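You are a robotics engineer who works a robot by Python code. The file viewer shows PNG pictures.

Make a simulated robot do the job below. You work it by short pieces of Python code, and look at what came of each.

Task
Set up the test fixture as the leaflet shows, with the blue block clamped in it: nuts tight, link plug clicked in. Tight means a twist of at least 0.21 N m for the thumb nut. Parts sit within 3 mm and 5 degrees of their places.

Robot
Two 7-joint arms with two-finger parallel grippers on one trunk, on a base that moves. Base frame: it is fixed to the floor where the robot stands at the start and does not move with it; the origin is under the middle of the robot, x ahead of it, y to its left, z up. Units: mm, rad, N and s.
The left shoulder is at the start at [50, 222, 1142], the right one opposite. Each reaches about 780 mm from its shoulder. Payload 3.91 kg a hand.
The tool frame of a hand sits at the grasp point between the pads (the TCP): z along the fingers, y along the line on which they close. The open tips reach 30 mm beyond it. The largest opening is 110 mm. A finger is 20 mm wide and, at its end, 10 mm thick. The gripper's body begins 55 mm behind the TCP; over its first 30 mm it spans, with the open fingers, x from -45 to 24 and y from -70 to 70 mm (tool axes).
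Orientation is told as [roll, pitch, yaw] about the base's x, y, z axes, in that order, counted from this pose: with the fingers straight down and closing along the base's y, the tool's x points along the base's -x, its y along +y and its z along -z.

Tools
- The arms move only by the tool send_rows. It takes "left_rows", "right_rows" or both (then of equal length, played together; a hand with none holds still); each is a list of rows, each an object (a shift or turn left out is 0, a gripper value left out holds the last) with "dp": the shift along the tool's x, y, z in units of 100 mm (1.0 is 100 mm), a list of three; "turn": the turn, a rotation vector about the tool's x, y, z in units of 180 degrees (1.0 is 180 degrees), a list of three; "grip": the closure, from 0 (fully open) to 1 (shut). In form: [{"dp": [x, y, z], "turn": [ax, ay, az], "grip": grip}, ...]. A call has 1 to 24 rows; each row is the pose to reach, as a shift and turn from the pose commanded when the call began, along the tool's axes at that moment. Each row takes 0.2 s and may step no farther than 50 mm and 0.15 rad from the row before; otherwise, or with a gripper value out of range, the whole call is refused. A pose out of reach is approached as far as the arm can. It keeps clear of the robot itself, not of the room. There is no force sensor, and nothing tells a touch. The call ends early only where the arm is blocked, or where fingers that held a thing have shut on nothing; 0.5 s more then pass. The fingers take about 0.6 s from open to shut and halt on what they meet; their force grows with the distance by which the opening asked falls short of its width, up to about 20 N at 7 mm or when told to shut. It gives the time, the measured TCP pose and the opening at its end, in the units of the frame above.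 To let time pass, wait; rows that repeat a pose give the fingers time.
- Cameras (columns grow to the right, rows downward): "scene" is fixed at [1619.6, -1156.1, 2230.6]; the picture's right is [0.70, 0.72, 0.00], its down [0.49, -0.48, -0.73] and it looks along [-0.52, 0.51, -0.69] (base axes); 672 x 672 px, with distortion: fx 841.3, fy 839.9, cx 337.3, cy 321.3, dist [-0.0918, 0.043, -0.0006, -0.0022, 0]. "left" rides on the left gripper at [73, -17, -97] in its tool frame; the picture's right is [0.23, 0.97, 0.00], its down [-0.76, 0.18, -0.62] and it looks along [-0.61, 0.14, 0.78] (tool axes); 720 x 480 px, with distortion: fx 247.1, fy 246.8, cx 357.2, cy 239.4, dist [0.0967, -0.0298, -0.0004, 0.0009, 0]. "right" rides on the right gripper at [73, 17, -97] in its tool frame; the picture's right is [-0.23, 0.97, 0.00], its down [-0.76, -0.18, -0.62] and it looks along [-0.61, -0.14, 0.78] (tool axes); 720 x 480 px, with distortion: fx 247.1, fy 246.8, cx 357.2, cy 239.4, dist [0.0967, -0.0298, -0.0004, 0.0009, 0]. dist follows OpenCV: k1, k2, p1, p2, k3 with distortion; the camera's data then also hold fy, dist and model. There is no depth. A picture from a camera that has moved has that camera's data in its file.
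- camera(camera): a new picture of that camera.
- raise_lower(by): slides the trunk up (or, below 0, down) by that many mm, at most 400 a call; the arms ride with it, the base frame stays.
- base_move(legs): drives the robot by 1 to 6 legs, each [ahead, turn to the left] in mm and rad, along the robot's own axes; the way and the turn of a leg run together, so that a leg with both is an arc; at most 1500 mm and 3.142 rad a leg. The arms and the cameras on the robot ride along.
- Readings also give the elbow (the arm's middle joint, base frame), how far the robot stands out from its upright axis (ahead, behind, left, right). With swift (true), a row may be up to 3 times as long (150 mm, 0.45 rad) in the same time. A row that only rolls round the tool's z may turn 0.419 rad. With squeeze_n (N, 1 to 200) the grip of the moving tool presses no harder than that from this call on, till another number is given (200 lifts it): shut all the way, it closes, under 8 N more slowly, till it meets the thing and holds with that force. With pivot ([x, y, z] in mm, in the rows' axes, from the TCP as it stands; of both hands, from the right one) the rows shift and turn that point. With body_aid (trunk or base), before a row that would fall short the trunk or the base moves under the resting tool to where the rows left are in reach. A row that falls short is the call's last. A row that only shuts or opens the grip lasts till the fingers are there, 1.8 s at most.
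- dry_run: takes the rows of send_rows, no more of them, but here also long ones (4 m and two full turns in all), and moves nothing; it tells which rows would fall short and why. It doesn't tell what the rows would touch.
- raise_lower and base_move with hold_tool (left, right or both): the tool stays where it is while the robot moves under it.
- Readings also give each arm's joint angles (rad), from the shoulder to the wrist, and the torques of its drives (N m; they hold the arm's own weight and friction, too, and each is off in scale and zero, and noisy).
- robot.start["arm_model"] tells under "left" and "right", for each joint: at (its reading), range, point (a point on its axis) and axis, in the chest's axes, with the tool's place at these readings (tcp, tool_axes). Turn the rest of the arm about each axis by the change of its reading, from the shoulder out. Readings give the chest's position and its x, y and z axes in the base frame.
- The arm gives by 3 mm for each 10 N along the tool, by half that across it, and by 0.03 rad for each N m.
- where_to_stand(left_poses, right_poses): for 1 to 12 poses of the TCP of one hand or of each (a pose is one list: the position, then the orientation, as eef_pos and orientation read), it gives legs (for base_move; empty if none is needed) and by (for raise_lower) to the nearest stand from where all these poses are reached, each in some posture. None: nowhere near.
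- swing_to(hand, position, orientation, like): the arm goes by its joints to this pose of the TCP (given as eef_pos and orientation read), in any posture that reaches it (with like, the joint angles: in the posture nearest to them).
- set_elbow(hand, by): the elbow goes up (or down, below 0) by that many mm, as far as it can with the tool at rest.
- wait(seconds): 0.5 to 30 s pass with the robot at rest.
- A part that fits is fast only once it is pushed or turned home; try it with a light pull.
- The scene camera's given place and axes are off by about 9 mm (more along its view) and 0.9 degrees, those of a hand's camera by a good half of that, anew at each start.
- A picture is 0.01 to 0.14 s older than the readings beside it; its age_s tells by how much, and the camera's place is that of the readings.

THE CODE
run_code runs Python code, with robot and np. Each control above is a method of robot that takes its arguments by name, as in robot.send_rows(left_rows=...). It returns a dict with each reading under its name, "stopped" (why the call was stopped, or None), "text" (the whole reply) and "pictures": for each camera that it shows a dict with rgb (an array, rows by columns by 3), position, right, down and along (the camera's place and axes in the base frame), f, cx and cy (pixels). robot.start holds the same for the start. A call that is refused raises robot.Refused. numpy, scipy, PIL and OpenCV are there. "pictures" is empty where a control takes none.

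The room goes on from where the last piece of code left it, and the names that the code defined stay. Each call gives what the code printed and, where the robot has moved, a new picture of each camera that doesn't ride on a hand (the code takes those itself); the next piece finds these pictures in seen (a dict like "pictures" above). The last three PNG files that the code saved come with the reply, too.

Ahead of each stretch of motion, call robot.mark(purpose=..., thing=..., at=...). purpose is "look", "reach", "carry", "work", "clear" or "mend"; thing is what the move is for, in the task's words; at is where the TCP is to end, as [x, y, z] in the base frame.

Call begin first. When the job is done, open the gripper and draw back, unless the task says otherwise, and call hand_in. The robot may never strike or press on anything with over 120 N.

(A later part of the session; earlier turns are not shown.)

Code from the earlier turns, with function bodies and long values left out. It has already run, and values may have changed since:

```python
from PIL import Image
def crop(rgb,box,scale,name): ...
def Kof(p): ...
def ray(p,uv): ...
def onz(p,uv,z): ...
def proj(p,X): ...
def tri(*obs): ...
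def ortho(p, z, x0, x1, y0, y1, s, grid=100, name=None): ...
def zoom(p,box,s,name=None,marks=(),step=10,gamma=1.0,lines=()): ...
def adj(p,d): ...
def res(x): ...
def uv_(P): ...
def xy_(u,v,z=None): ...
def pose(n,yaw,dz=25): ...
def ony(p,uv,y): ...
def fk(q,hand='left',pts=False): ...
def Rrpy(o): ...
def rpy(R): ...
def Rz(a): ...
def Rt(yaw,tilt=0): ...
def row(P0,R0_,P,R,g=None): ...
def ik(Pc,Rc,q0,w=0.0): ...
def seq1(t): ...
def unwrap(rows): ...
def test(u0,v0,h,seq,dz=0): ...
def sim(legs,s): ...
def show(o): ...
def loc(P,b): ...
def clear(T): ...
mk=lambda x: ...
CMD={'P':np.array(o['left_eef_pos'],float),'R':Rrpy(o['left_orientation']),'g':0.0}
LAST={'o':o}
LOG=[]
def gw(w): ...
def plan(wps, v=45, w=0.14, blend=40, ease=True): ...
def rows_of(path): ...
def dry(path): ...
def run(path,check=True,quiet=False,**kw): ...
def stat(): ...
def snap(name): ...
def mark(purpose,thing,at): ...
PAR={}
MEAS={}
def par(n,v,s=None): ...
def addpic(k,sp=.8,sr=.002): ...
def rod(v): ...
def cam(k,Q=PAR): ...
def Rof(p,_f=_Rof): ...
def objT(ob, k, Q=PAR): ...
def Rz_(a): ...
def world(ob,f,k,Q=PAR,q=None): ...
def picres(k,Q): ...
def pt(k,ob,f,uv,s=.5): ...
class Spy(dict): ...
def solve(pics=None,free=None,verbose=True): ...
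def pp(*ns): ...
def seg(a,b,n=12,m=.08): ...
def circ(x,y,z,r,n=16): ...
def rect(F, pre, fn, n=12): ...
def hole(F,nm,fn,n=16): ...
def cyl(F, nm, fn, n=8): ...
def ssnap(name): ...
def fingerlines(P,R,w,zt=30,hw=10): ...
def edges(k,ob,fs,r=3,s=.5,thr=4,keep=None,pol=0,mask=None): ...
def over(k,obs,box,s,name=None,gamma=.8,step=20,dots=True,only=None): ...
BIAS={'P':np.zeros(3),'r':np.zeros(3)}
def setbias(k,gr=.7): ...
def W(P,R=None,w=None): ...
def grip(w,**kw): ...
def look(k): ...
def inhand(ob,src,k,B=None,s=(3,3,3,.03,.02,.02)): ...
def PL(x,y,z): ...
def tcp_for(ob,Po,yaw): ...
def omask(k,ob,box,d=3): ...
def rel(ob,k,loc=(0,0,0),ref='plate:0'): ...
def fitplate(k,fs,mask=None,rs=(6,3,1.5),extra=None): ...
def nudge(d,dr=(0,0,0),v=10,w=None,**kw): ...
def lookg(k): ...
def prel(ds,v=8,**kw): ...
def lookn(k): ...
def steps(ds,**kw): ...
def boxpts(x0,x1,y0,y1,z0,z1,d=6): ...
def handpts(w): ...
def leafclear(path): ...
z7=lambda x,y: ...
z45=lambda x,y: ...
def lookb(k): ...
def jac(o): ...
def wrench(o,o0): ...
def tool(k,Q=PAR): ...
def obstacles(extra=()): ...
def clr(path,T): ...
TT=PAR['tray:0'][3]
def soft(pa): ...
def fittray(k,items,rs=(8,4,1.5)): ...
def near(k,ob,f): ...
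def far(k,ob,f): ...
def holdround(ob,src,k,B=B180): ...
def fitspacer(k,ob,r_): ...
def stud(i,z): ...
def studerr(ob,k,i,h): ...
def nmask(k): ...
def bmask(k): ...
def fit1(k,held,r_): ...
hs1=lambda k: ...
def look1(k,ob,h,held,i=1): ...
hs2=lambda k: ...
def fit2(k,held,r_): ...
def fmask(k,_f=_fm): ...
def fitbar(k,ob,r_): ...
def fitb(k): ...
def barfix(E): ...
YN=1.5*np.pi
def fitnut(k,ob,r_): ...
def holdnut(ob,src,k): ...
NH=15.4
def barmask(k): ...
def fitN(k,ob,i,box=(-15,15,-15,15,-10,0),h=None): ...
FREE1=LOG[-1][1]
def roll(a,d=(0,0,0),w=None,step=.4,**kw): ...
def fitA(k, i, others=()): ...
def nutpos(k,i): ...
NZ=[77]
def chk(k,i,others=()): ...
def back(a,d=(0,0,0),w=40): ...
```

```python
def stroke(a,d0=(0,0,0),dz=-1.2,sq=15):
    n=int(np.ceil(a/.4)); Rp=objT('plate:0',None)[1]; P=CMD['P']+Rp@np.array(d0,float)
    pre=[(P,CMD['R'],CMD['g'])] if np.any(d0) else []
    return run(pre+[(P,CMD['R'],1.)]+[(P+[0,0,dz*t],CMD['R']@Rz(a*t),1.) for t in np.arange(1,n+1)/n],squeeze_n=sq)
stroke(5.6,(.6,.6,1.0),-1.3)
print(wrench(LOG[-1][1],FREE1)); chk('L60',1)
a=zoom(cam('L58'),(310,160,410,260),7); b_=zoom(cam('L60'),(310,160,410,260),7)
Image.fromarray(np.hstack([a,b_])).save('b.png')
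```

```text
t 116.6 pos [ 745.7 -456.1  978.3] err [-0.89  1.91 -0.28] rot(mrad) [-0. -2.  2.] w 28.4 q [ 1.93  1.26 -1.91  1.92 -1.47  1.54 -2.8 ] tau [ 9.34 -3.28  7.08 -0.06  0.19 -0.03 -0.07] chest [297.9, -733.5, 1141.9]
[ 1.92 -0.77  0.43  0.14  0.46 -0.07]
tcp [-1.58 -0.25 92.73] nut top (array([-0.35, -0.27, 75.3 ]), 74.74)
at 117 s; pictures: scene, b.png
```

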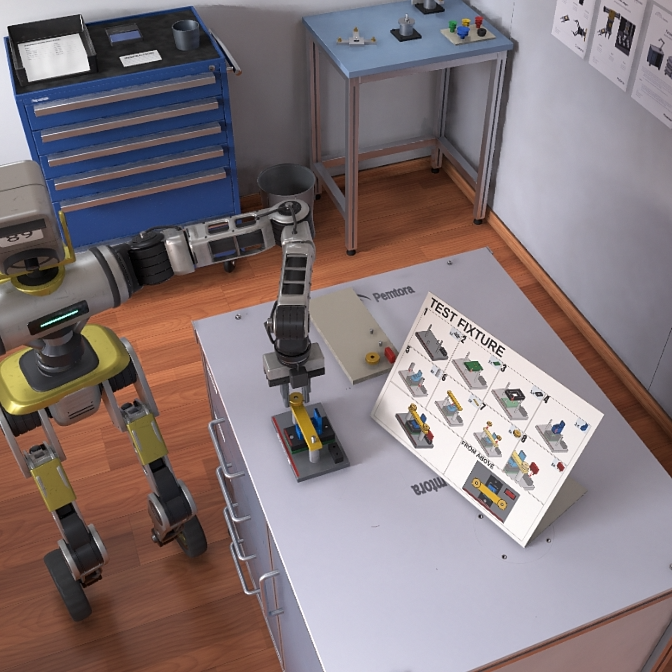

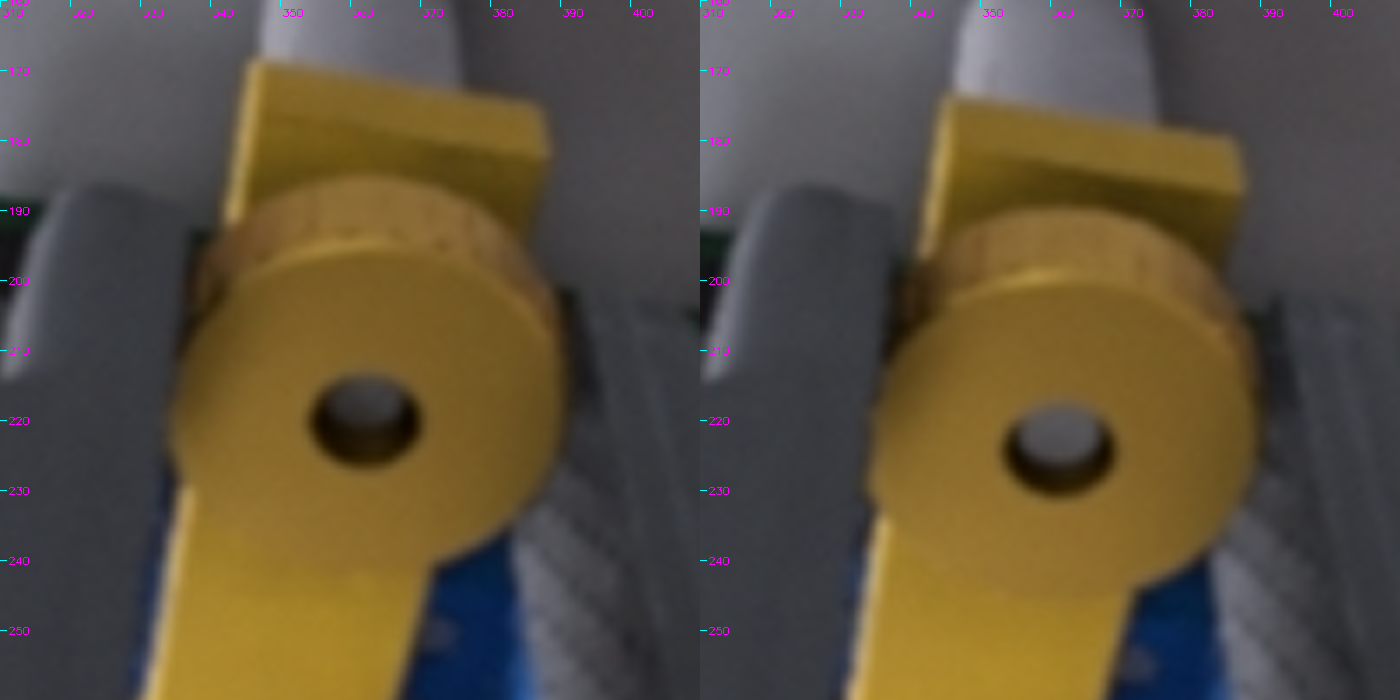

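```python
back(5.6,(.5,0,1.0))
stroke(2.8,dz=-.65)
t7=lambda:LOG[-1][1]['left_joint torques'][6]
if t7()>-.28:
    roll(-1.6,(0,0,-.35))
    if t7()>-.28: roll(-1.2,(0,0,-.25))
chk('L61',1)
zoom(cam('L61'),(290,140,430,280),6,'b.png');
```

```text
t 120.4 pos [ 744.9 -457.9  979.9] err [-2.15  0.3   0.32] rot(mrad) [ 1. -1. -0.] w 39.2 q [ 2.05  1.24 -2.04  1.92 -1.44  1.51  2.8 ] tau [ 8.81 -4.16  6.96 -0.46  0.22  0.18 -0.03] chest [297.6, -732.1, 1141.0]
t 122.8 pos [ 745.4 -457.2  978.2] err [-1.65  1.   -0.73] rot(mrad) [ 2.  7. -1.] w 29.0 q [ 1.98  1.24 -1.97  1.91 -1.45  1.53 -0.  ] tau [ 9.85 -3.98  7.33 -0.13  0.08 -0.44 -0.16] chest [297.9, -732.8, 1143.0]
t 124.0 pos [ 745.4 -457.2  977.9] err [-1.65  1.   -0.68] rot(mrad) [ 1.  1. -2.] w 29.0 q [ 1.96  1.25 -1.94  1.91 -1.46  1.53 -1.6 ] tau [10.06 -4.    8.35 -0.49  0.21 -0.47 -0.16] chest [298.1, -732.7, 1142.7]
t 125.2 pos [ 746.6 -457.1  978.4] err [-0.45  1.1   0.07] rot(mrad) [ 1.  1. -3.] w 29.0 q [ 1.92  1.25 -1.89  1.92 -1.47  1.55 -2.8 ] tau [ 9.87 -3.88  7.78  0.22  0.58  0.13 -0.12] chest [296.8, -732.2, 1142.2]
tcp [-0.86 -0.29 92.47] nut top (array([-0.61, -0.36, 74.64]), 73.67)
at 125 s; pictures: scene, b.png
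```

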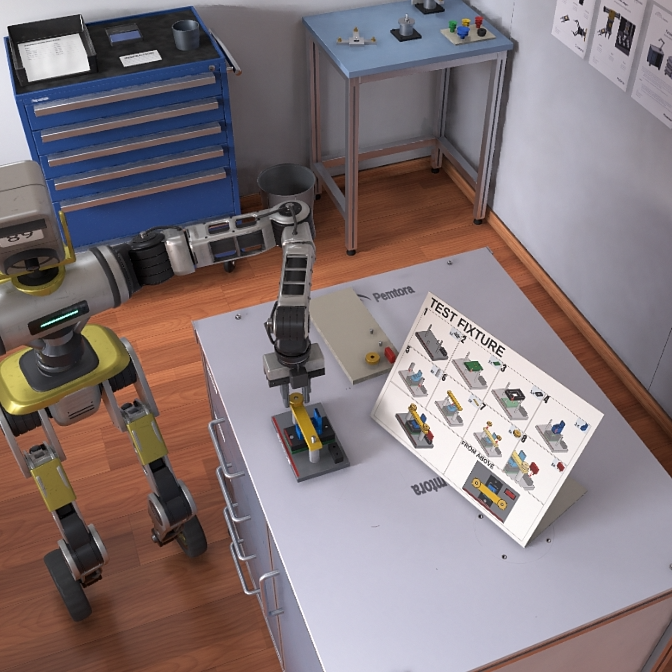

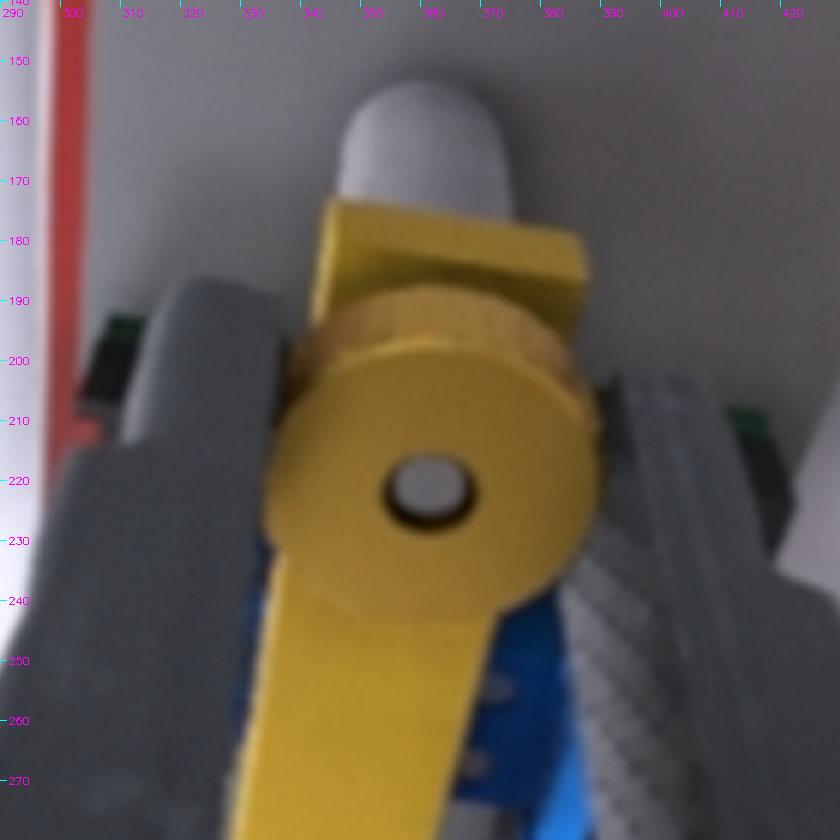

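```python
T7=np.array([o_['left_joint torques'][6] for c_,o_ in LOG[:-12]]); print(T7.mean(),T7.std()); T70=T7.mean()
back(5.6,(0,0,.7))
stroke(1.6,dz=-.3); done=1.6
while abs(t7()-T70)<.17 and done<5.5:
    roll(-.8,(0,0,-.15)); done+=.8
print(done,t7()-T70)
chk('L62',1)
zoom(cam('L62'),(290,140,430,280),6,'b.png');
```

```text
-0.09000000000000001 0.04933520309222354
t 128.9 pos [ 746.7 -458.9  979.2] err [-0.35 -0.7   0.17] rot(mrad) [4. 1. 8.] w 40.1 q [ 2.03  1.24 -2.02  1.91 -1.44  1.51  2.81] tau [ 9.17 -4.14  6.88 -0.14  0.13  0.02 -0.04] chest [296.4, -732.5, 1141.7]
t 130.8 pos [ 744.8 -457.1  978.4] err [-2.25  1.1  -0.33] rot(mrad) [ 3.  4. -0.] w 29.4 q [ 1.99  1.24 -1.98  1.91 -1.45  1.53  1.2 ] tau [ 9.75 -5.46  8.16 -0.49  0.23 -0.93 -0.14] chest [297.2, -731.6, 1141.8]
t 131.6 pos [ 745.6 -456.5  978.5] err [-1.45  1.7  -0.08] rot(mrad) [6. 3. 3.] w 29.4 q [ 2.01  1.24 -2.    1.91 -1.45  1.52  0.41] tau [ 9.59 -4.64  7.73 -0.14  0.14 -1.02 -0.16] chest [297.5, -732.9, 1140.6]
t 132.3 pos [ 746.  -456.1  978.3] err [-1.05  2.1  -0.13] rot(mrad) [6. 0. 4.] w 29.4 q [ 1.98  1.25 -1.97  1.92 -1.46  1.52 -0.39] tau [ 9.38 -4.39  7.96 -0.22  0.36 -0.97 -0.14] chest [297.2, -731.7, 1142.9]
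t 133.2 pos [ 746.5 -456.9  978. ] err [-0.55  1.3  -0.28] rot(mrad) [6. 0. 2.] w 29.3 q [ 1.96  1.25 -1.95  1.92 -1.47  1.53 -1.2 ] tau [ 9.72 -4.65  8.3   0.07  0.57 -0.98 -0.12] chest [295.9, -732.8, 1144.2]
t 134.0 pos [ 746.7 -457.2  977.8] err [-0.35  1.   -0.33] rot(mrad) [ 6. -3.  4.] w 29.3 q [ 1.93  1.25 -1.92  1.92 -1.48  1.54 -1.99] tau [ 9.78 -5.    7.04  0.13  0.57 -0.37 -0.14] chest [296.2, -733.4, 1145.0]
t 134.8 pos [ 745.7 -456.7  978.5] err [-1.35  1.5   0.52] rot(mrad) [4. 1. 8.] w 29.3 q [ 1.91  1.25 -1.89  1.92 -1.48  1.54 -2.79] tau [ 9.52 -4.83  7.89 -0.08  0.55 -0.31 -0.15] chest [296.4, -733.4, 1144.7]
5.6 -0.059999999999999984
tcp [-0.57 -0.36 92.77] nut top (array([-1.07, -0.39, 74.43]), 72.78)
at 135 s; pictures: scene, b.png
```

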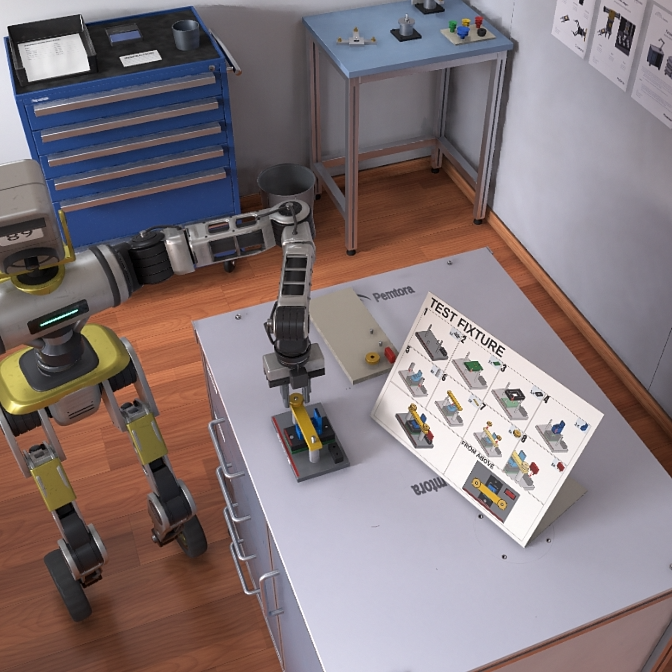

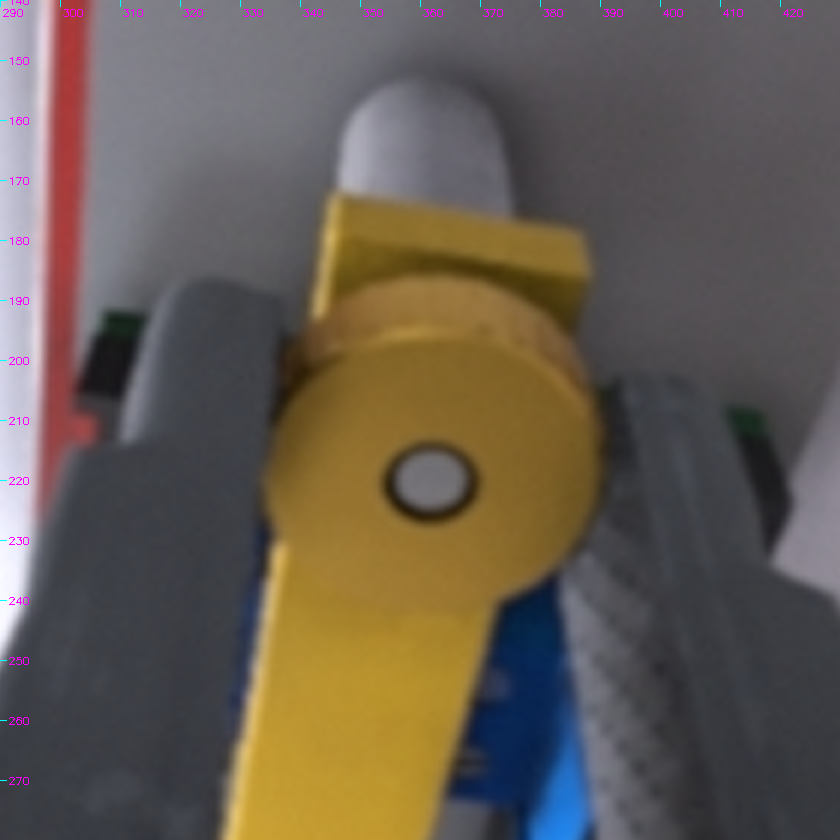

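```python
def nutdrop(k,i):
    # stud top and nut, both measured in the same picture
    par('nut:now',np.r_[stud(i,NZ[0]),0],[3,3,5,1e-4]); MEAS[k]={}
    for r_ in (4,2,1.5):
        edges(k,'nut:now','o',r_,keep=far(k,'nut:now','o')); c=proj(cam(k),world('nut:now','bot',k)); y0=c[:,1].min()+.25*np.ptp(c[:,1]); edges(k,'nut:now','bot',r_,keep=lambda x,y:y<y0); solve([k],['nut:now'],verbose=False)
    Pp,Rp=objT('plate:0',None); free=Rp.T@(PAR['nut:now'][:3]-stud(i,0)); c=Rp.T@(cam(k)['position']-stud(i,0)); d=free-c; t=-(c[:2]@d[:2])/(d[:2]@d[:2]); MEAS[k]={}
    return (c+t*d)[2]
import matplotlib; matplotlib.use('Agg'); import matplotlib.pyplot as plt
for k,z in (('L58',76),('L60',74.7),('L61',73.7),('L62',72.8)):
    NZ[0]=z; print(k,nutdrop(k,1))
Image.fromarray(np.hstack([zoom(cam(k),(330,165,395,250),6,gamma=.6) for k in ('L58','L60','L61','L62')])).save('a.png')
```

```text
Traceback (most recent call last):
  File "code80", line 9, in <module>
    import matplotlib; matplotlib.use('Agg'); import matplotlib.pyplot as plt
    ^^^^^^^^^^^^^^^^^
ModuleNotFoundError: No module named 'matplotlib'
at 135 s; pictures: none, as the robot has not moved
```

```python
for k,z in (('L58',76),('L60',74.7),('L61',73.7),('L62',72.8)):
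    NZ[0]=z; print(k,nutdrop(k,1))
Image.fromarray(np.hstack([zoom(cam(k),(330,165,395,250),6,gamma=.6) for k in ('L58','L60','L61','L62')])).save('a.png')
```

```text
L58 76.08905239787364
L60 74.73194295711656
L61 73.74607178209807
L62 72.75956631041294
at 135 s; pictures: a.png
```

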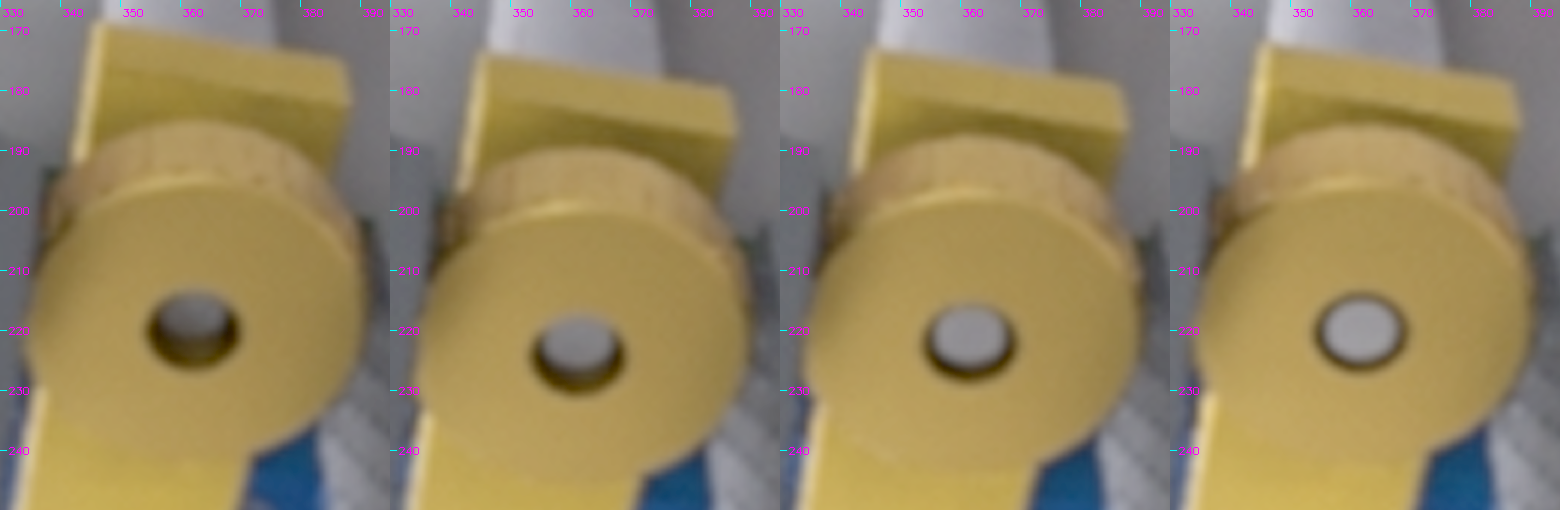

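```python
back(5.6,(0,0,.6))
stroke(1.6,dz=-.3); done=1.6
while abs(t7()-T70)<.17 and done<5.5:
    a=min(1.2,5.6-done); roll(-a,(0,0,-.2*a)); done+=a
print(done,t7()-T70)
chk('L63',1); print(nutdrop('L63',1))
zoom(cam('L63'),(290,140,430,280),6,'b.png');
```

```text
t 138.5 pos [ 745.8 -458.1  980. ] err [-1.25  0.1   1.42] rot(mrad) [-1. -2.  8.] w 40.4 q [ 2.02  1.24 -2.01  1.92 -1.44  1.51  2.81] tau [ 8.9  -4.01  6.85 -0.37  0.28  0.13 -0.07] chest [298.0, -732.7, 1142.4]
t 140.4 pos [ 744.2 -457.1  979. ] err [-2.85  1.1   0.72] rot(mrad) [-1.  7. -0.] w 28.7 q [ 2.    1.24 -1.99  1.91 -1.44  1.52  1.2 ] tau [ 9.05 -4.47  7.2  -1.76 -0.58 -0.4  -0.13] chest [296.9, -734.0, 1142.9]
t 141.3 pos [ 744.2 -455.6  979.2] err [-2.85  2.6   1.16] rot(mrad) [ 2.  4. -1.] w 28.6 q [ 1.96  1.25 -1.95  1.91 -1.46  1.53  0.  ] tau [ 8.49 -4.27  7.52  0.1   0.39 -1.14 -0.15] chest [297.1, -733.5, 1143.1]
t 142.3 pos [ 746.2 -457.3  979. ] err [-0.85  0.9   1.2 ] rot(mrad) [2. 5. 6.] w 28.9 q [ 1.94  1.25 -1.92  1.91 -1.46  1.54 -1.19] tau [ 8.66 -4.66  7.09 -0.13  0.49 -0.65 -0.33] chest [297.2, -733.7, 1142.6]
4.0 -0.24
tcp [-0.25 -1.69 94.19] nut top (array([-0.36, -0.33, 71.81]), 71.47)
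71.67392087460117
at 142 s; pictures: scene, b.png
```

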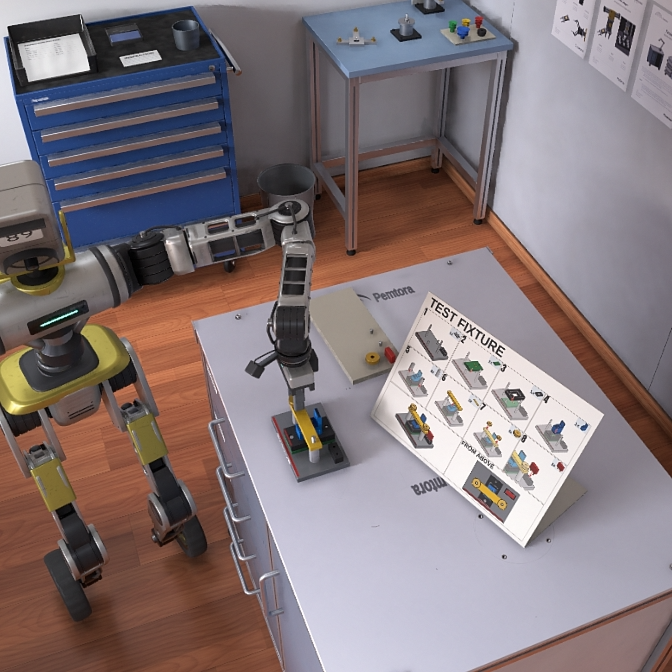

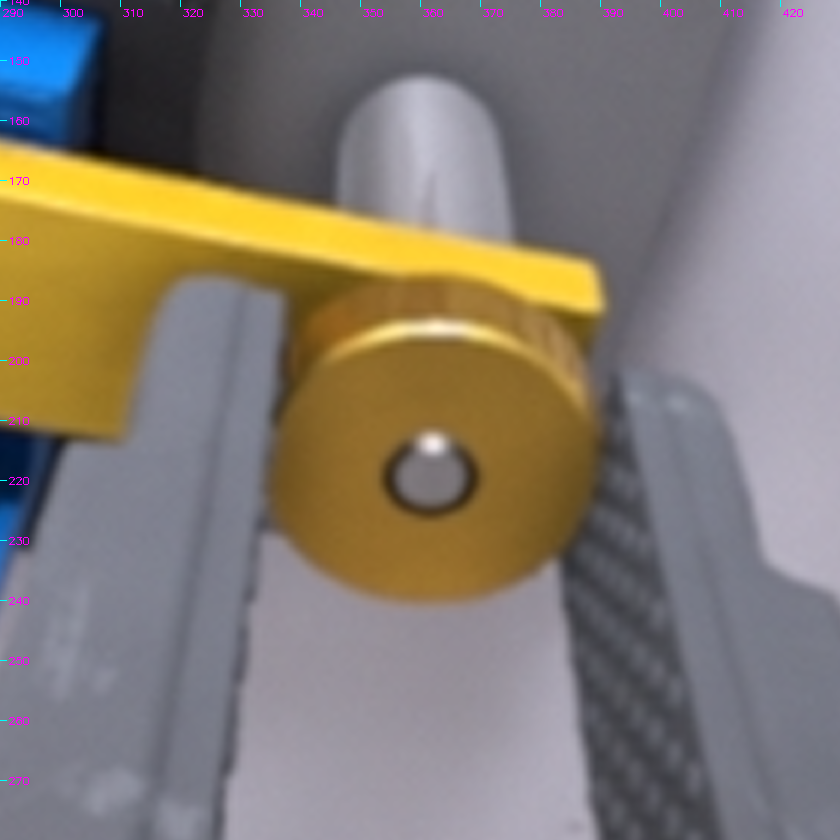

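```python
roll(-.3,step=.15); print(t7()-T70)
look('L64'); Image.fromarray(np.hstack([zoom(cam(k),(320,170,405,250),8,gamma=.6) for k in ('L63','L64')])).save('a.png')
```

```text
t 143.1 pos [ 746.  -457.1  978.7] err [-1.05  1.1   0.9 ] rot(mrad) [-3.  2.  0.] w 29.4 q [ 1.98  1.25 -1.97  1.91 -1.45  1.53 -1.5 ] tau [ 8.57 -4.4   6.98 -0.58  0.16  0.   -0.28] chest [297.3, -733.2, 1140.7]
-0.19
at 143 s; pictures: scene, a.png
```

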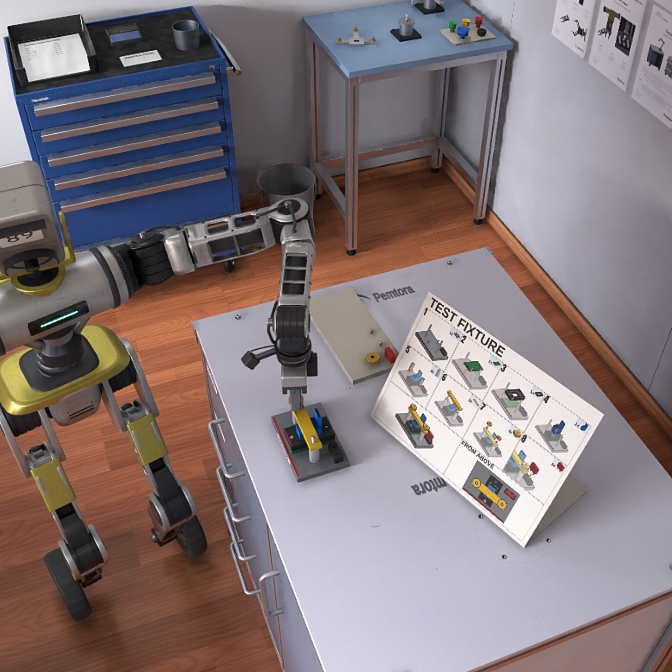

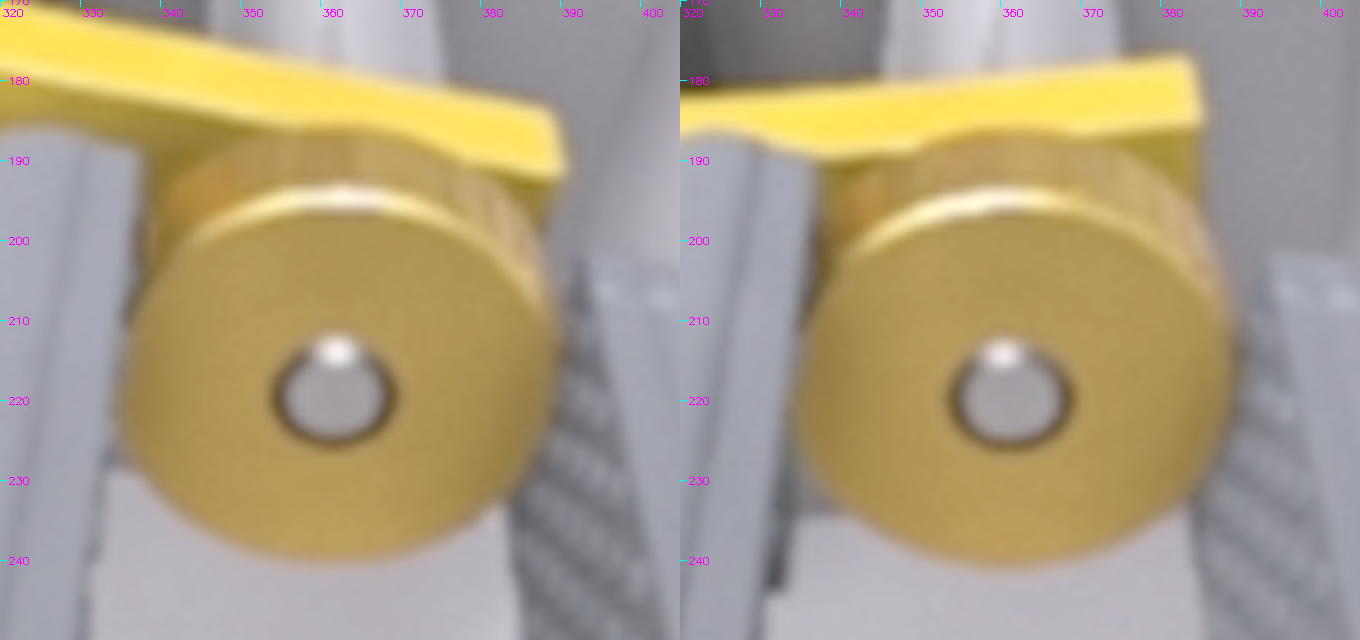

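```python
run([(CMD['P'],CMD['R'],1.)]+[(CMD['P'],CMD['R']@Rz(a),1.) for a in (.1,.25,.4)],squeeze_n=200); print(t7()-T70)
look('L65'); Image.fromarray(np.hstack([zoom(cam(k),(320,170,405,250),8,gamma=.6) for k in ('L64','L65')])).save('a.png')
```

```text
t 144.2 pos [ 745.7 -455.8  979.4] err [-1.35  2.4   1.6 ] rot(mrad) [-1.  4.  7.] w 28.9 q [ 1.96  1.25 -1.94  1.91 -1.46  1.54 -1.9 ] tau [ 8.73 -3.94  6.97 -0.03  0.27  0.15 -0.35] chest [297.5, -733.3, 1140.6]
-0.25999999999999995
at 144 s; pictures: scene, a.png
```

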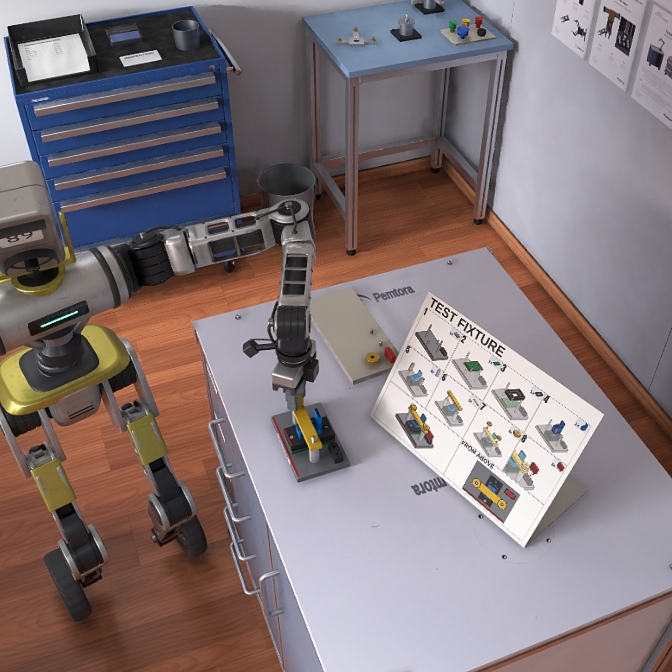

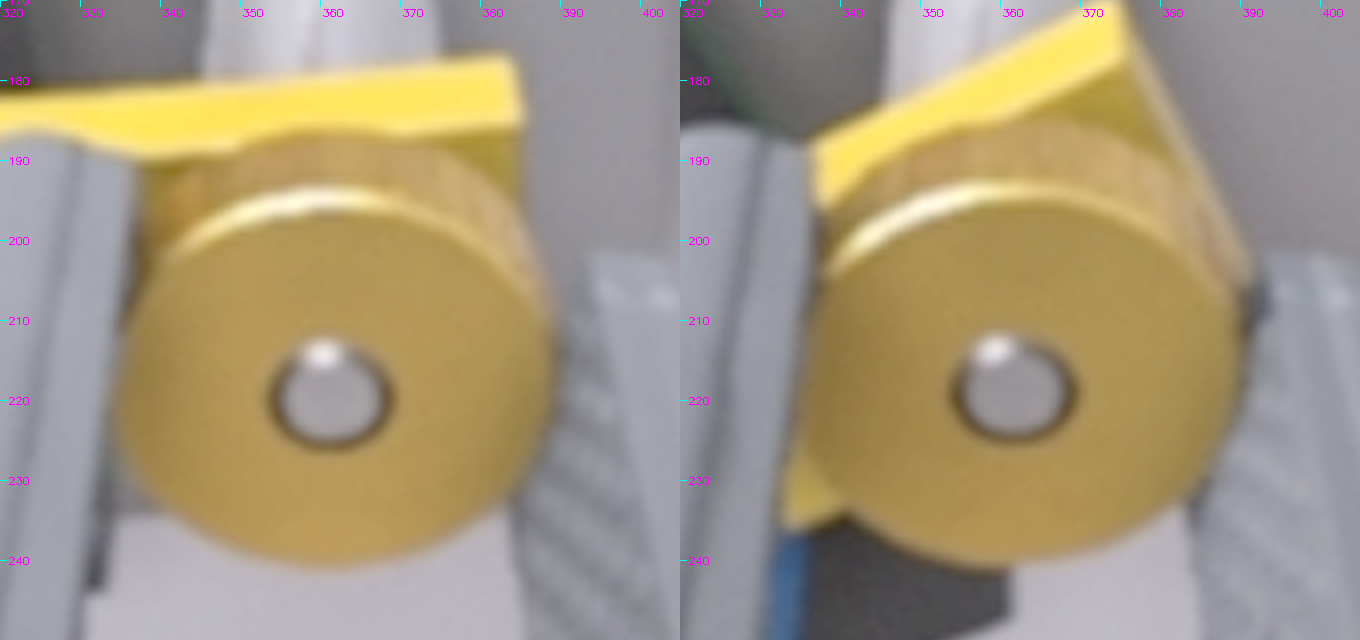

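```python
def rest(n):
    v=[]
    for i in range(n):
        o=robot.wait(seconds=.5); LAST['o']=o; v.append(round(o['left_joint torques'][6]-T70,3))
    print(v,np.mean(v)); return v
rest(3)
roll(-.45,step=.15); print(t7()-T70); rest(2)
look('L66'); Image.fromarray(np.hstack([zoom(cam(k),(320,170,405,250),8,gamma=.6) for k in ('L65','L66')])).save('a.png')
```

```text
[np.float64(-0.25), np.float64(-0.2), np.float64(-0.14)] -0.19666666666666668
t 146.7 pos [ 745.4 -456.1  978. ] err [-1.65  2.1   0.2 ] rot(mrad) [0. 6. 7.] w 28.9 q [ 1.95  1.25 -1.93  1.91 -1.46  1.54 -2.34] tau [ 9.07 -4.98  7.46  0.43  0.59 -0.53 -0.44] chest [296.6, -732.4, 1141.5]
-0.35
[np.float64(-0.26), np.float64(-0.28)] -0.27
at 148 s; pictures: scene, a.png
```

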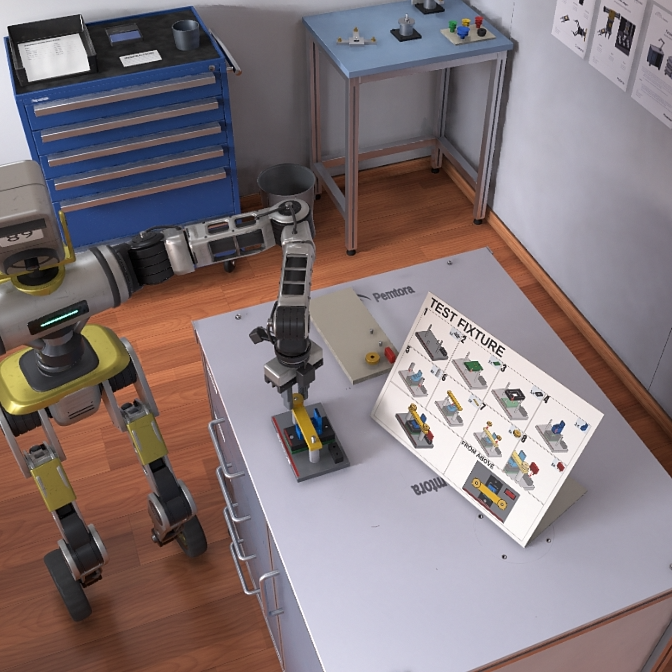

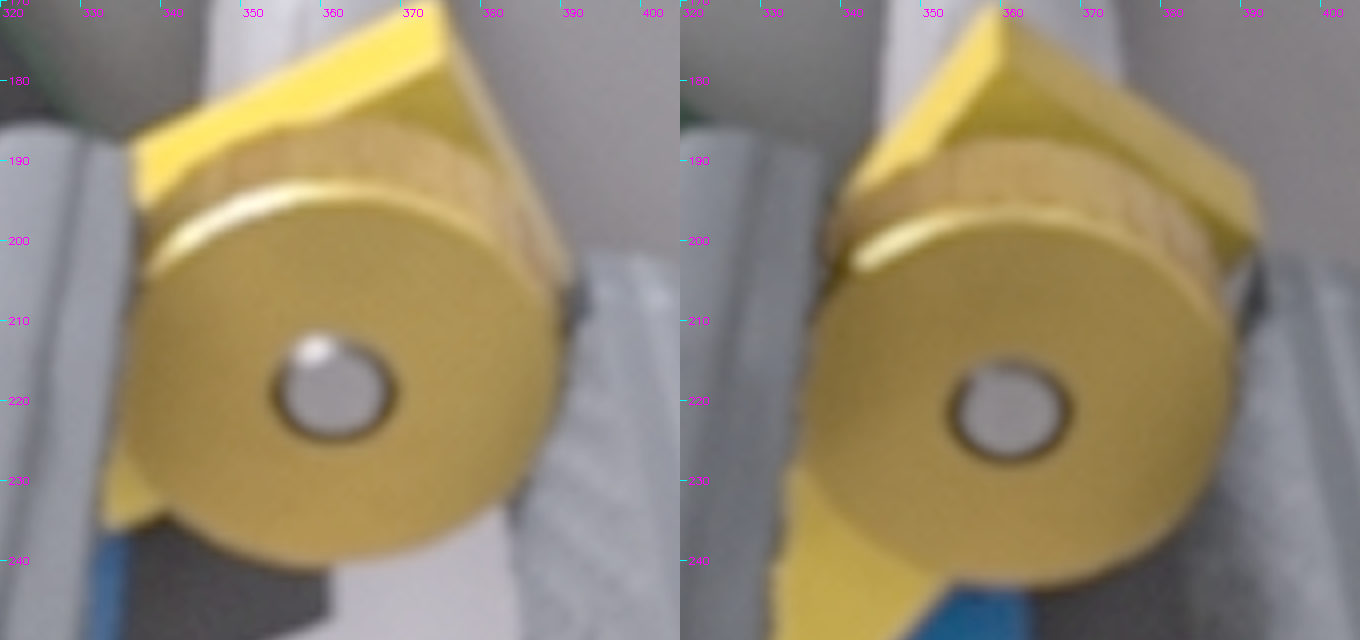

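```python
par('nut:f1',np.r_[stud(1,71.7),0])
for k in list(MEAS):
    if k[0]=='L' and int(k[1:])>=53: MEAS[k]={}
mark('clear','first thumb nut',CMD['P']+[0,0,35])
grip(42)
s=PAR['nut:2']; G=np.r_[s[:2],s[2]+19]; BIAS['P']=np.array([-1.,1.8,.5]); BIAS['r']=np.zeros(3)
tot=(TT+YN-rpy(CMD['R'])[2])%(2*np.pi); print(tot,1000*rpy(CMD['R']@Rz(-tot)))
Rr=lambda f:CMD['R']@Rz(-tot*f)
mark('reach','second thumb nut',G)
EX=[(-66,66,-21,4,48,58),(-62,-42,-18,1,58,72)]
pa=soft(plan([(CMD['P']+[0,0,34],Rr(.08)),(xy_(290,205,1005),Rr(.68)),W(G+[-5,-5,65],Rr(1)),W(G+[0,0,20],Rr(1))],blend=[(14,30),40,(40,22)],w=.33,v=35)); print(len(pa),leafclear(pa),clr(pa,obstacles(EX)))
assert min(leafclear(pa))>18
run(pa)
look('L67')
fittray('L67',[('nut:2','h'),('tray:0','F R')]); fitnut('L67','nut:2',1.5); solve(['L67'],['dL67'])
setbias('L67',0); pp('dL67'); print(1000*rpy(tool('L67')[1]))
over('L67',['nut:2','tray:0'],(200,20,520,300),4,'a.png');
```

```text
t 148.0 pos [ 744.6 -459.2  977.9] err [-2.45 -1.    0.1 ] rot(mrad) [-4. -0.  3.] w 42.4 q [ 1.95  1.25 -1.93  1.92 -1.46  1.53 -2.35] tau [ 9.   -3.31  6.88 -0.29  0.24 -0.05 -0.14] chest [297.3, -734.0, 1141.9]
4.398066873817951 [    1.19     1.37 -1891.57]
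18 [147, 156, 162, 156, 142, 132, 119, 119, 110, 107, 69, 53, 49, 48, 36, 32, 31, 31] [11, 26, 26, 26, 30, 42, 59, 68, 72, 76, 93, 114, 135, 158, 173, 173, 169, 168]
Traceback (most recent call last):
  File "code86", line 14, in <module>
    run(pa)
    ~~~^^^^
  File "code14", line 39, in run
    o=robot.send_rows(left_rows=rows_of(part),**kw); LAST['o']=o
Refused: row 1 steps farther than a row can; nothing moved
at 148 s; pictures: scene
```

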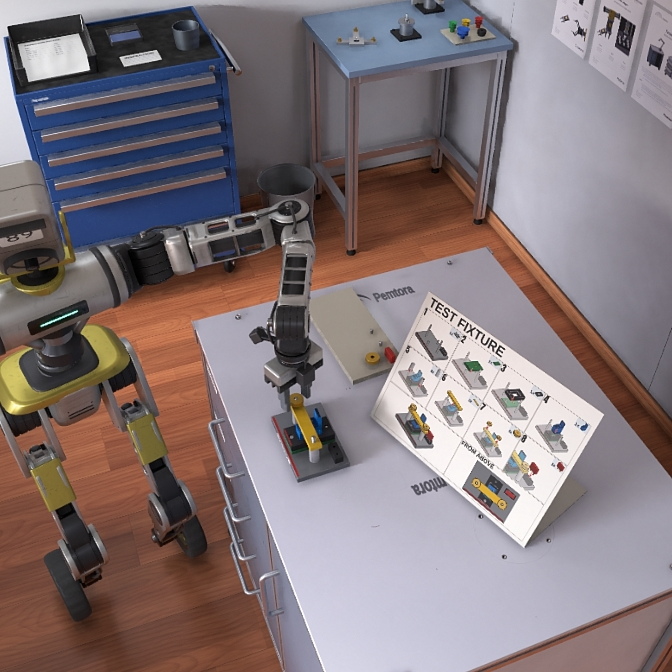

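```python
pa=soft(plan([(CMD['P']+[0,0,34],Rr(.08)),(xy_(290,205,1005),Rr(.62)),W(G+[-5,-5,65],Rr(.95)),W(G+[0,0,20],Rr(1))],blend=[(14,30),40,(40,22)],w=.145,v=35)); print(len(pa),leafclear(pa),clr(pa,obstacles(EX)))
assert min(leafclear(pa))>18
run(pa)
look('L67')
fittray('L67',[('nut:2','h'),('tray:0','F R')]); fitnut('L67','nut:2',1.5); solve(['L67'],['dL67'])
setbias('L67',0); pp('dL67'); print(1000*rpy(tool('L67')[1]))
over('L67',['nut:2','tray:0'],(200,20,520,300),4,'a.png');
```

```text
33 [143, 151, 154, 157, 159, 162, 161, 154, 147, 141, 135, 131, 124, 118, 116, 117, 113, 108, 106, 106, 90, 70, 53, 45, 41, 36, 40, 47, 47, 35, 32, 31, 31] [6, 16, 25, 26, 26, 26, 26, 26, 27, 31, 37, 44, 53, 62, 71, 75, 78, 79, 81, 85, 91, 99, 108, 119, 127, 133, 141, 151, 161, 171, 170, 169, 168]
t 155.4 pos [ 730.7 -224.   938.9] err [-0.95  1.09  0.78] rot(mrad) [-3. -2.  6.] w 42.4 q [ 1.76  1.6  -1.8   1.49 -1.57  1.53  1.31] tau [ 5.94 -3.21  6.93  0.18  0.28  0.12 -0.17] chest [297.3, -733.7, 1141.4]
{'L67': 0.43}
{'L67': 0.36}
bias [-2.24  1.86  0.59] [0. 0. 0.]
dL67 [-0.6114  0.5243 -0.2468  0.0018  0.0026  0.0025] +- [0.099 0.186 0.28  0.002 0.001 0.001]
[    0.12     1.26 -1881.94]
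at 155 s; pictures: scene, a.png
```

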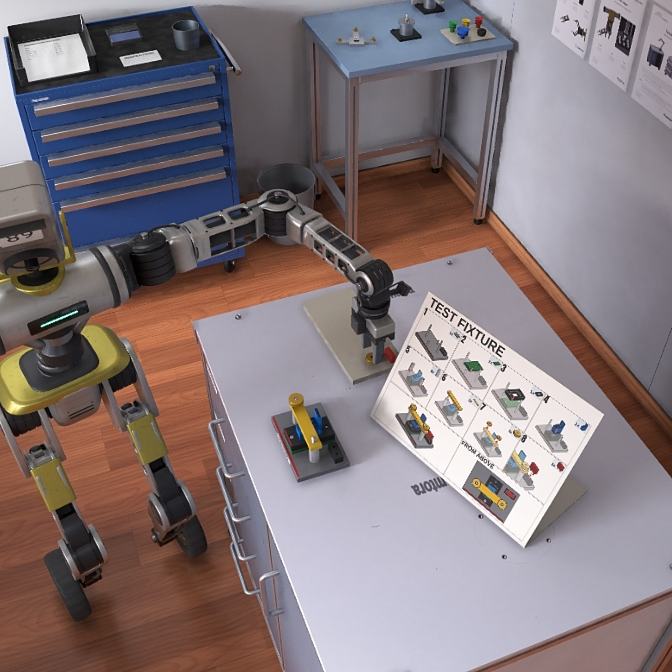

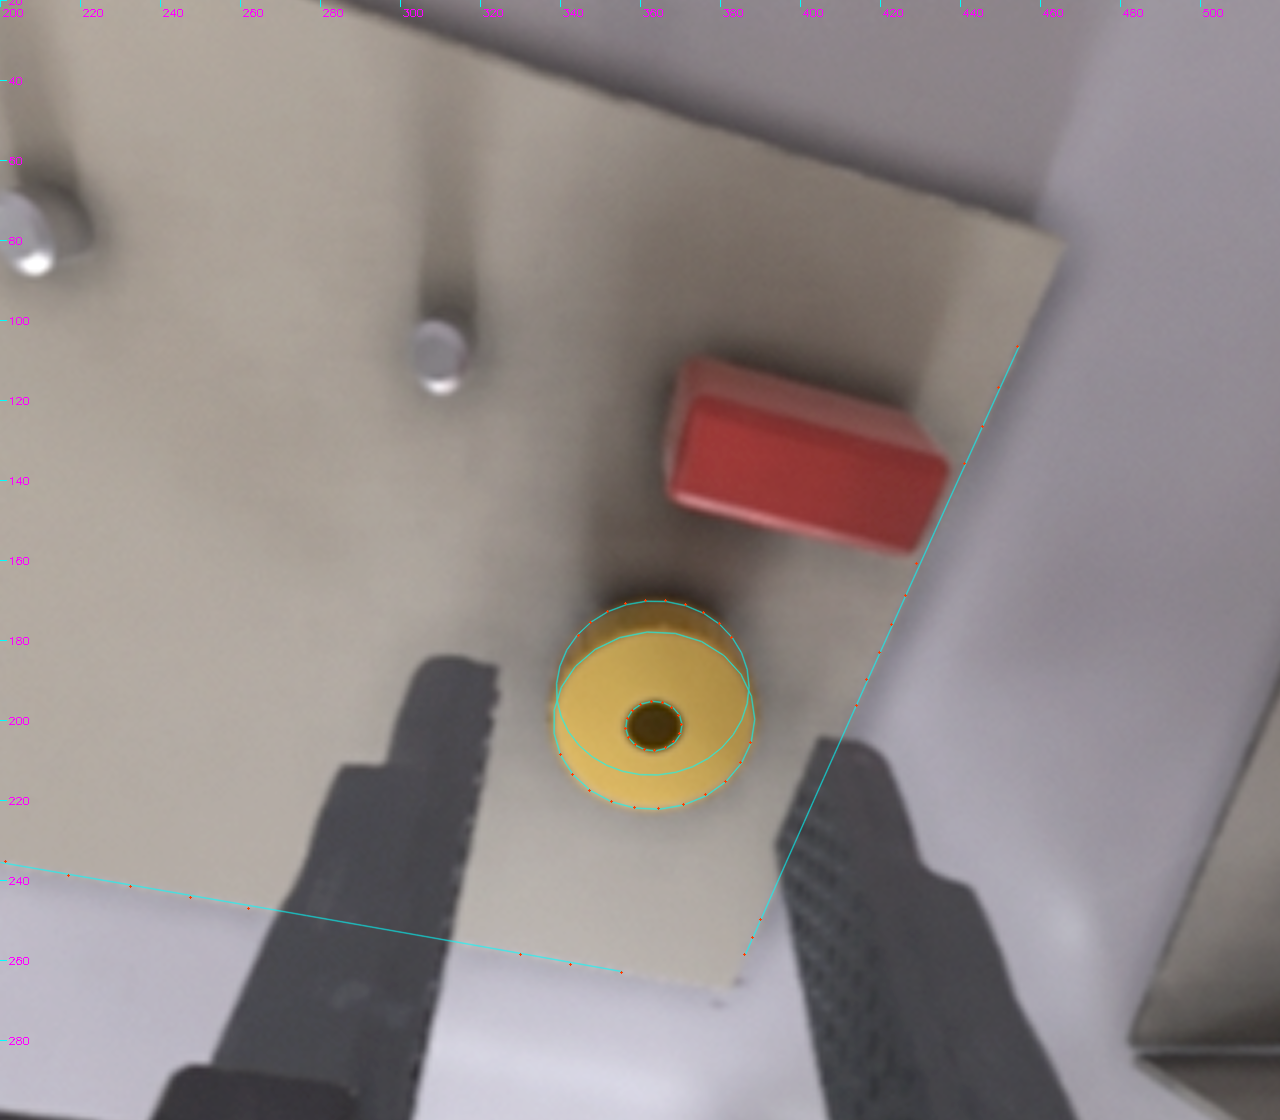

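```python
BIAS['P']=np.array([-1.8,1.8,.6])
run(soft(plan([W(G)],v=10)))
look('L68'); fittray('L68',[('tray:0','F R'),('nut:2','h')]); fitnut('L68','nut:2',1.5); solve(['L68'],['dL68'])
e=tool('L68')[0]-s[:3]; print(e); assert np.abs(e[:2]).max()<3
Pn=CMD['P']-[e[0]*.85,e[1]*.85,0] if np.hypot(*e[:2])>.6 else CMD['P']
run(([(Pn,CMD['R'],CMD['g'])] if np.hypot(*e[:2])>.6 else [])+[(Pn,CMD['R'],1.)])
look('L69'); fittray('L69',[('tray:0','F R')]); PAR['dL69'][2]+=.5*(tool('L68')[0][2]-tool('L69')[0][2]); print(tool('L69')[0]-s[:3])
holdnut('nut:h2','nut:2','L69')
over('L69',['nut:h2'],(290,150,440,290),6,'b.png');
BIAS['P']=np.array([-1.7,1,0.5]); BIAS['r']=np.array([0.0,.0,0]); py=PAR['plate:0'][3]
P,R=tcp_for('nut:h2',stud(2,PAR['pl'][5]+NH+5),py)
pa=soft(plan([(CMD['P']+[-4,-2,50],),(xy_(300,215,1012),),W(P+[0,0,20],R),W(P,R)],blend=[(25,40),60,(45,10)],v=42)); print(leafclear(pa),clr(pa,obstacles(EX)),dry(pa))
```

```text
t 156.5 pos [ 730.  -225.6  919.1] err [-2.45 -0.51  1.08] rot(mrad) [-3. -0.  5.] w 42.4 q [ 1.72  1.59 -1.83  1.49 -1.57  1.47  1.31] tau [ 5.78 -3.01  6.95  0.2   0.26  0.04 -0.13] chest [297.3, -733.8, 1141.4]
{'L68': 0.34}
{'L68': 0.33}
[-1.3  -0.47 19.92]
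t 157.1 pos [ 732.3 -224.7  919.8] err [-1.26 -0.01  1.78] rot(mrad) [-3. -0.  5.] w 28.5 q [ 1.72  1.59 -1.83  1.48 -1.56  1.47  1.31] tau [ 6.13 -2.95  6.93  0.37  0.25  0.05 -0.06] chest [297.3, -733.7, 1141.4]
{'L69': 0.88}
[ 0.04 -0.9  19.57]
{'L69': 0.44}
{'L69': 0.41}
nut:h2 [  0.0733   0.4223 -19.4854   0.       0.0009   0.    ] +- [0.097 0.197 0.309 0.    0.006 0.003]
[31, 36, 56, 88, 93, 94, 104, 120, 139, 154, 149, 148] [168, 166, 144, 117, 83, 54, 38, 30, 31, 27, 16, 13] every row is in reach
at 157 s; pictures: scene, b.png
```

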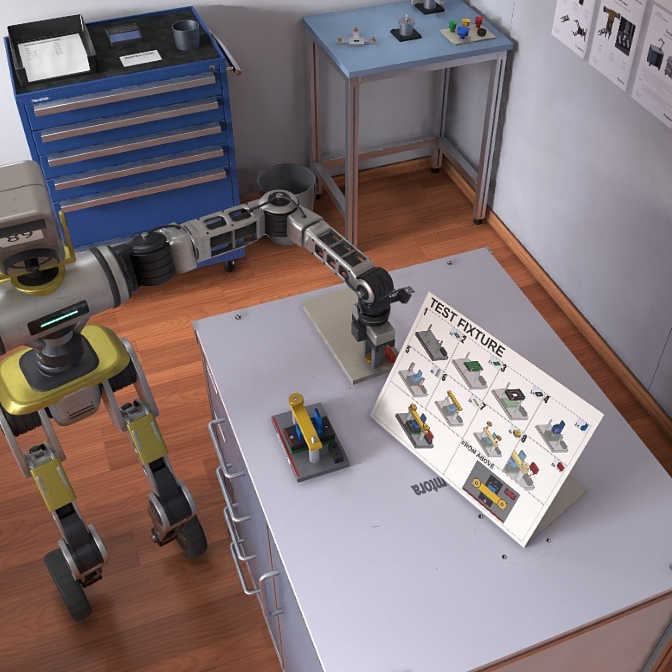

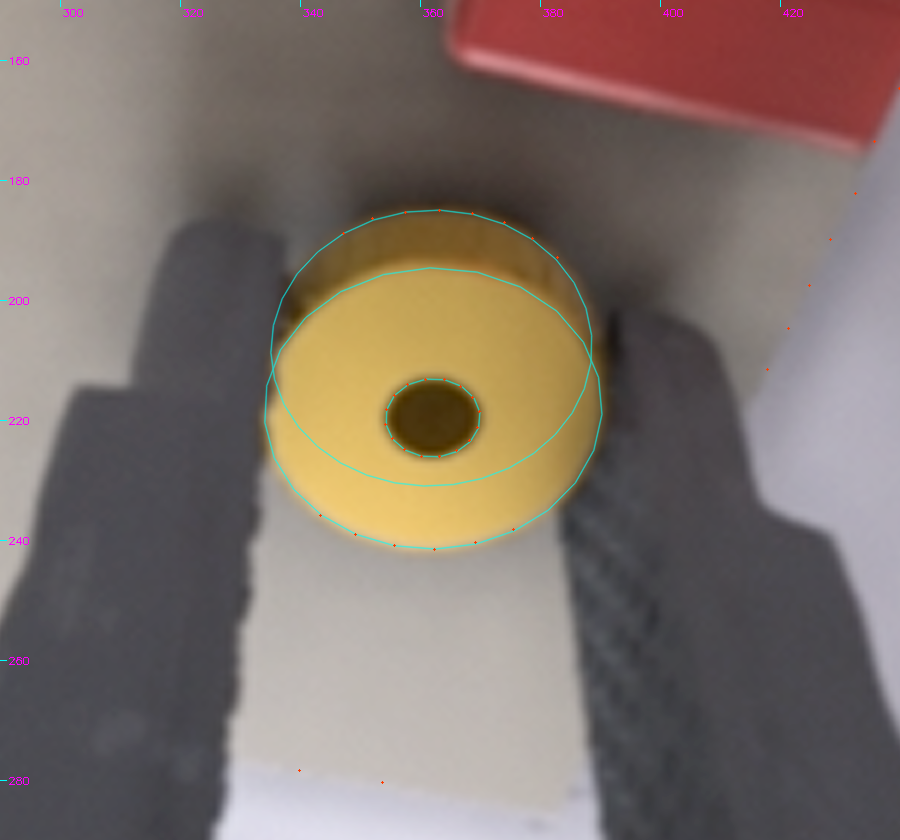

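```python
mark('carry','second thumb nut',P-[0,0,15])
pa=pa+[(pa[-1][0]-[0,0,z],pa[-1][1],1.) for z in (.7,1.0)]
run(pa)
def fitN2(k,ob):
    for r_ in (4,2,1.5):
        m=omask(k,ob,(-15,15,-15,15,-10,0),1); n1=omask(k,'nut:f1',(-16,16,-16,16,-15,0)); mm=m|barmask(k)|nmask(k)|bmask(k)|n1; tab=omask(k,'block:1',(-13.4,13.4,17,23,36,62))
        edges(k,'plate:0','sB sF sL sR L R',r_,mask=mm,s=.7); edges(k,'plate:0','cs h1 h2',min(r_,3),mask=m,s=.7); edges(k,'bar:1','R F B bB',r_,mask=m|n1|tab); edges(k,'nut:f1','o',r_,keep=far(k,'nut:f1','o'))
        solve([k],['d'+k],verbose=r_<2)
    e=studerr(ob,k,2,NH); print(e); return e[0]
look('L70'); e=fitN2('L70','nut:h2'); pp('dL70')
over('L70',['nut:h2','nut:f1','plate:0','bar:1'],(130,30,450,270),4.5,'a.png');
```

```text
t 160.0 pos [ 840.1 -498.7  996.1] err [-2.33 -0.82 -0.57] rot(mrad) [-3. -1.  6.] w 28.5 q [ 1.75  0.93 -1.69  1.47 -1.46  1.61  1.87] tau [13.28 -2.32  7.   -0.32  0.2   0.04 -0.12] chest [297.3, -733.7, 1141.4]
{'L70': 0.77}
(array([-0.31, -0.62, 76.11]), array([-2.71, -1.18,  5.57]))
dL70 [ 0.4032  1.0246  0.4629  0.0007  0.0007 -0.0014] +- [0.143 0.149 0.154 0.002 0.001 0.001]
at 160 s; pictures: scene, a.png
```

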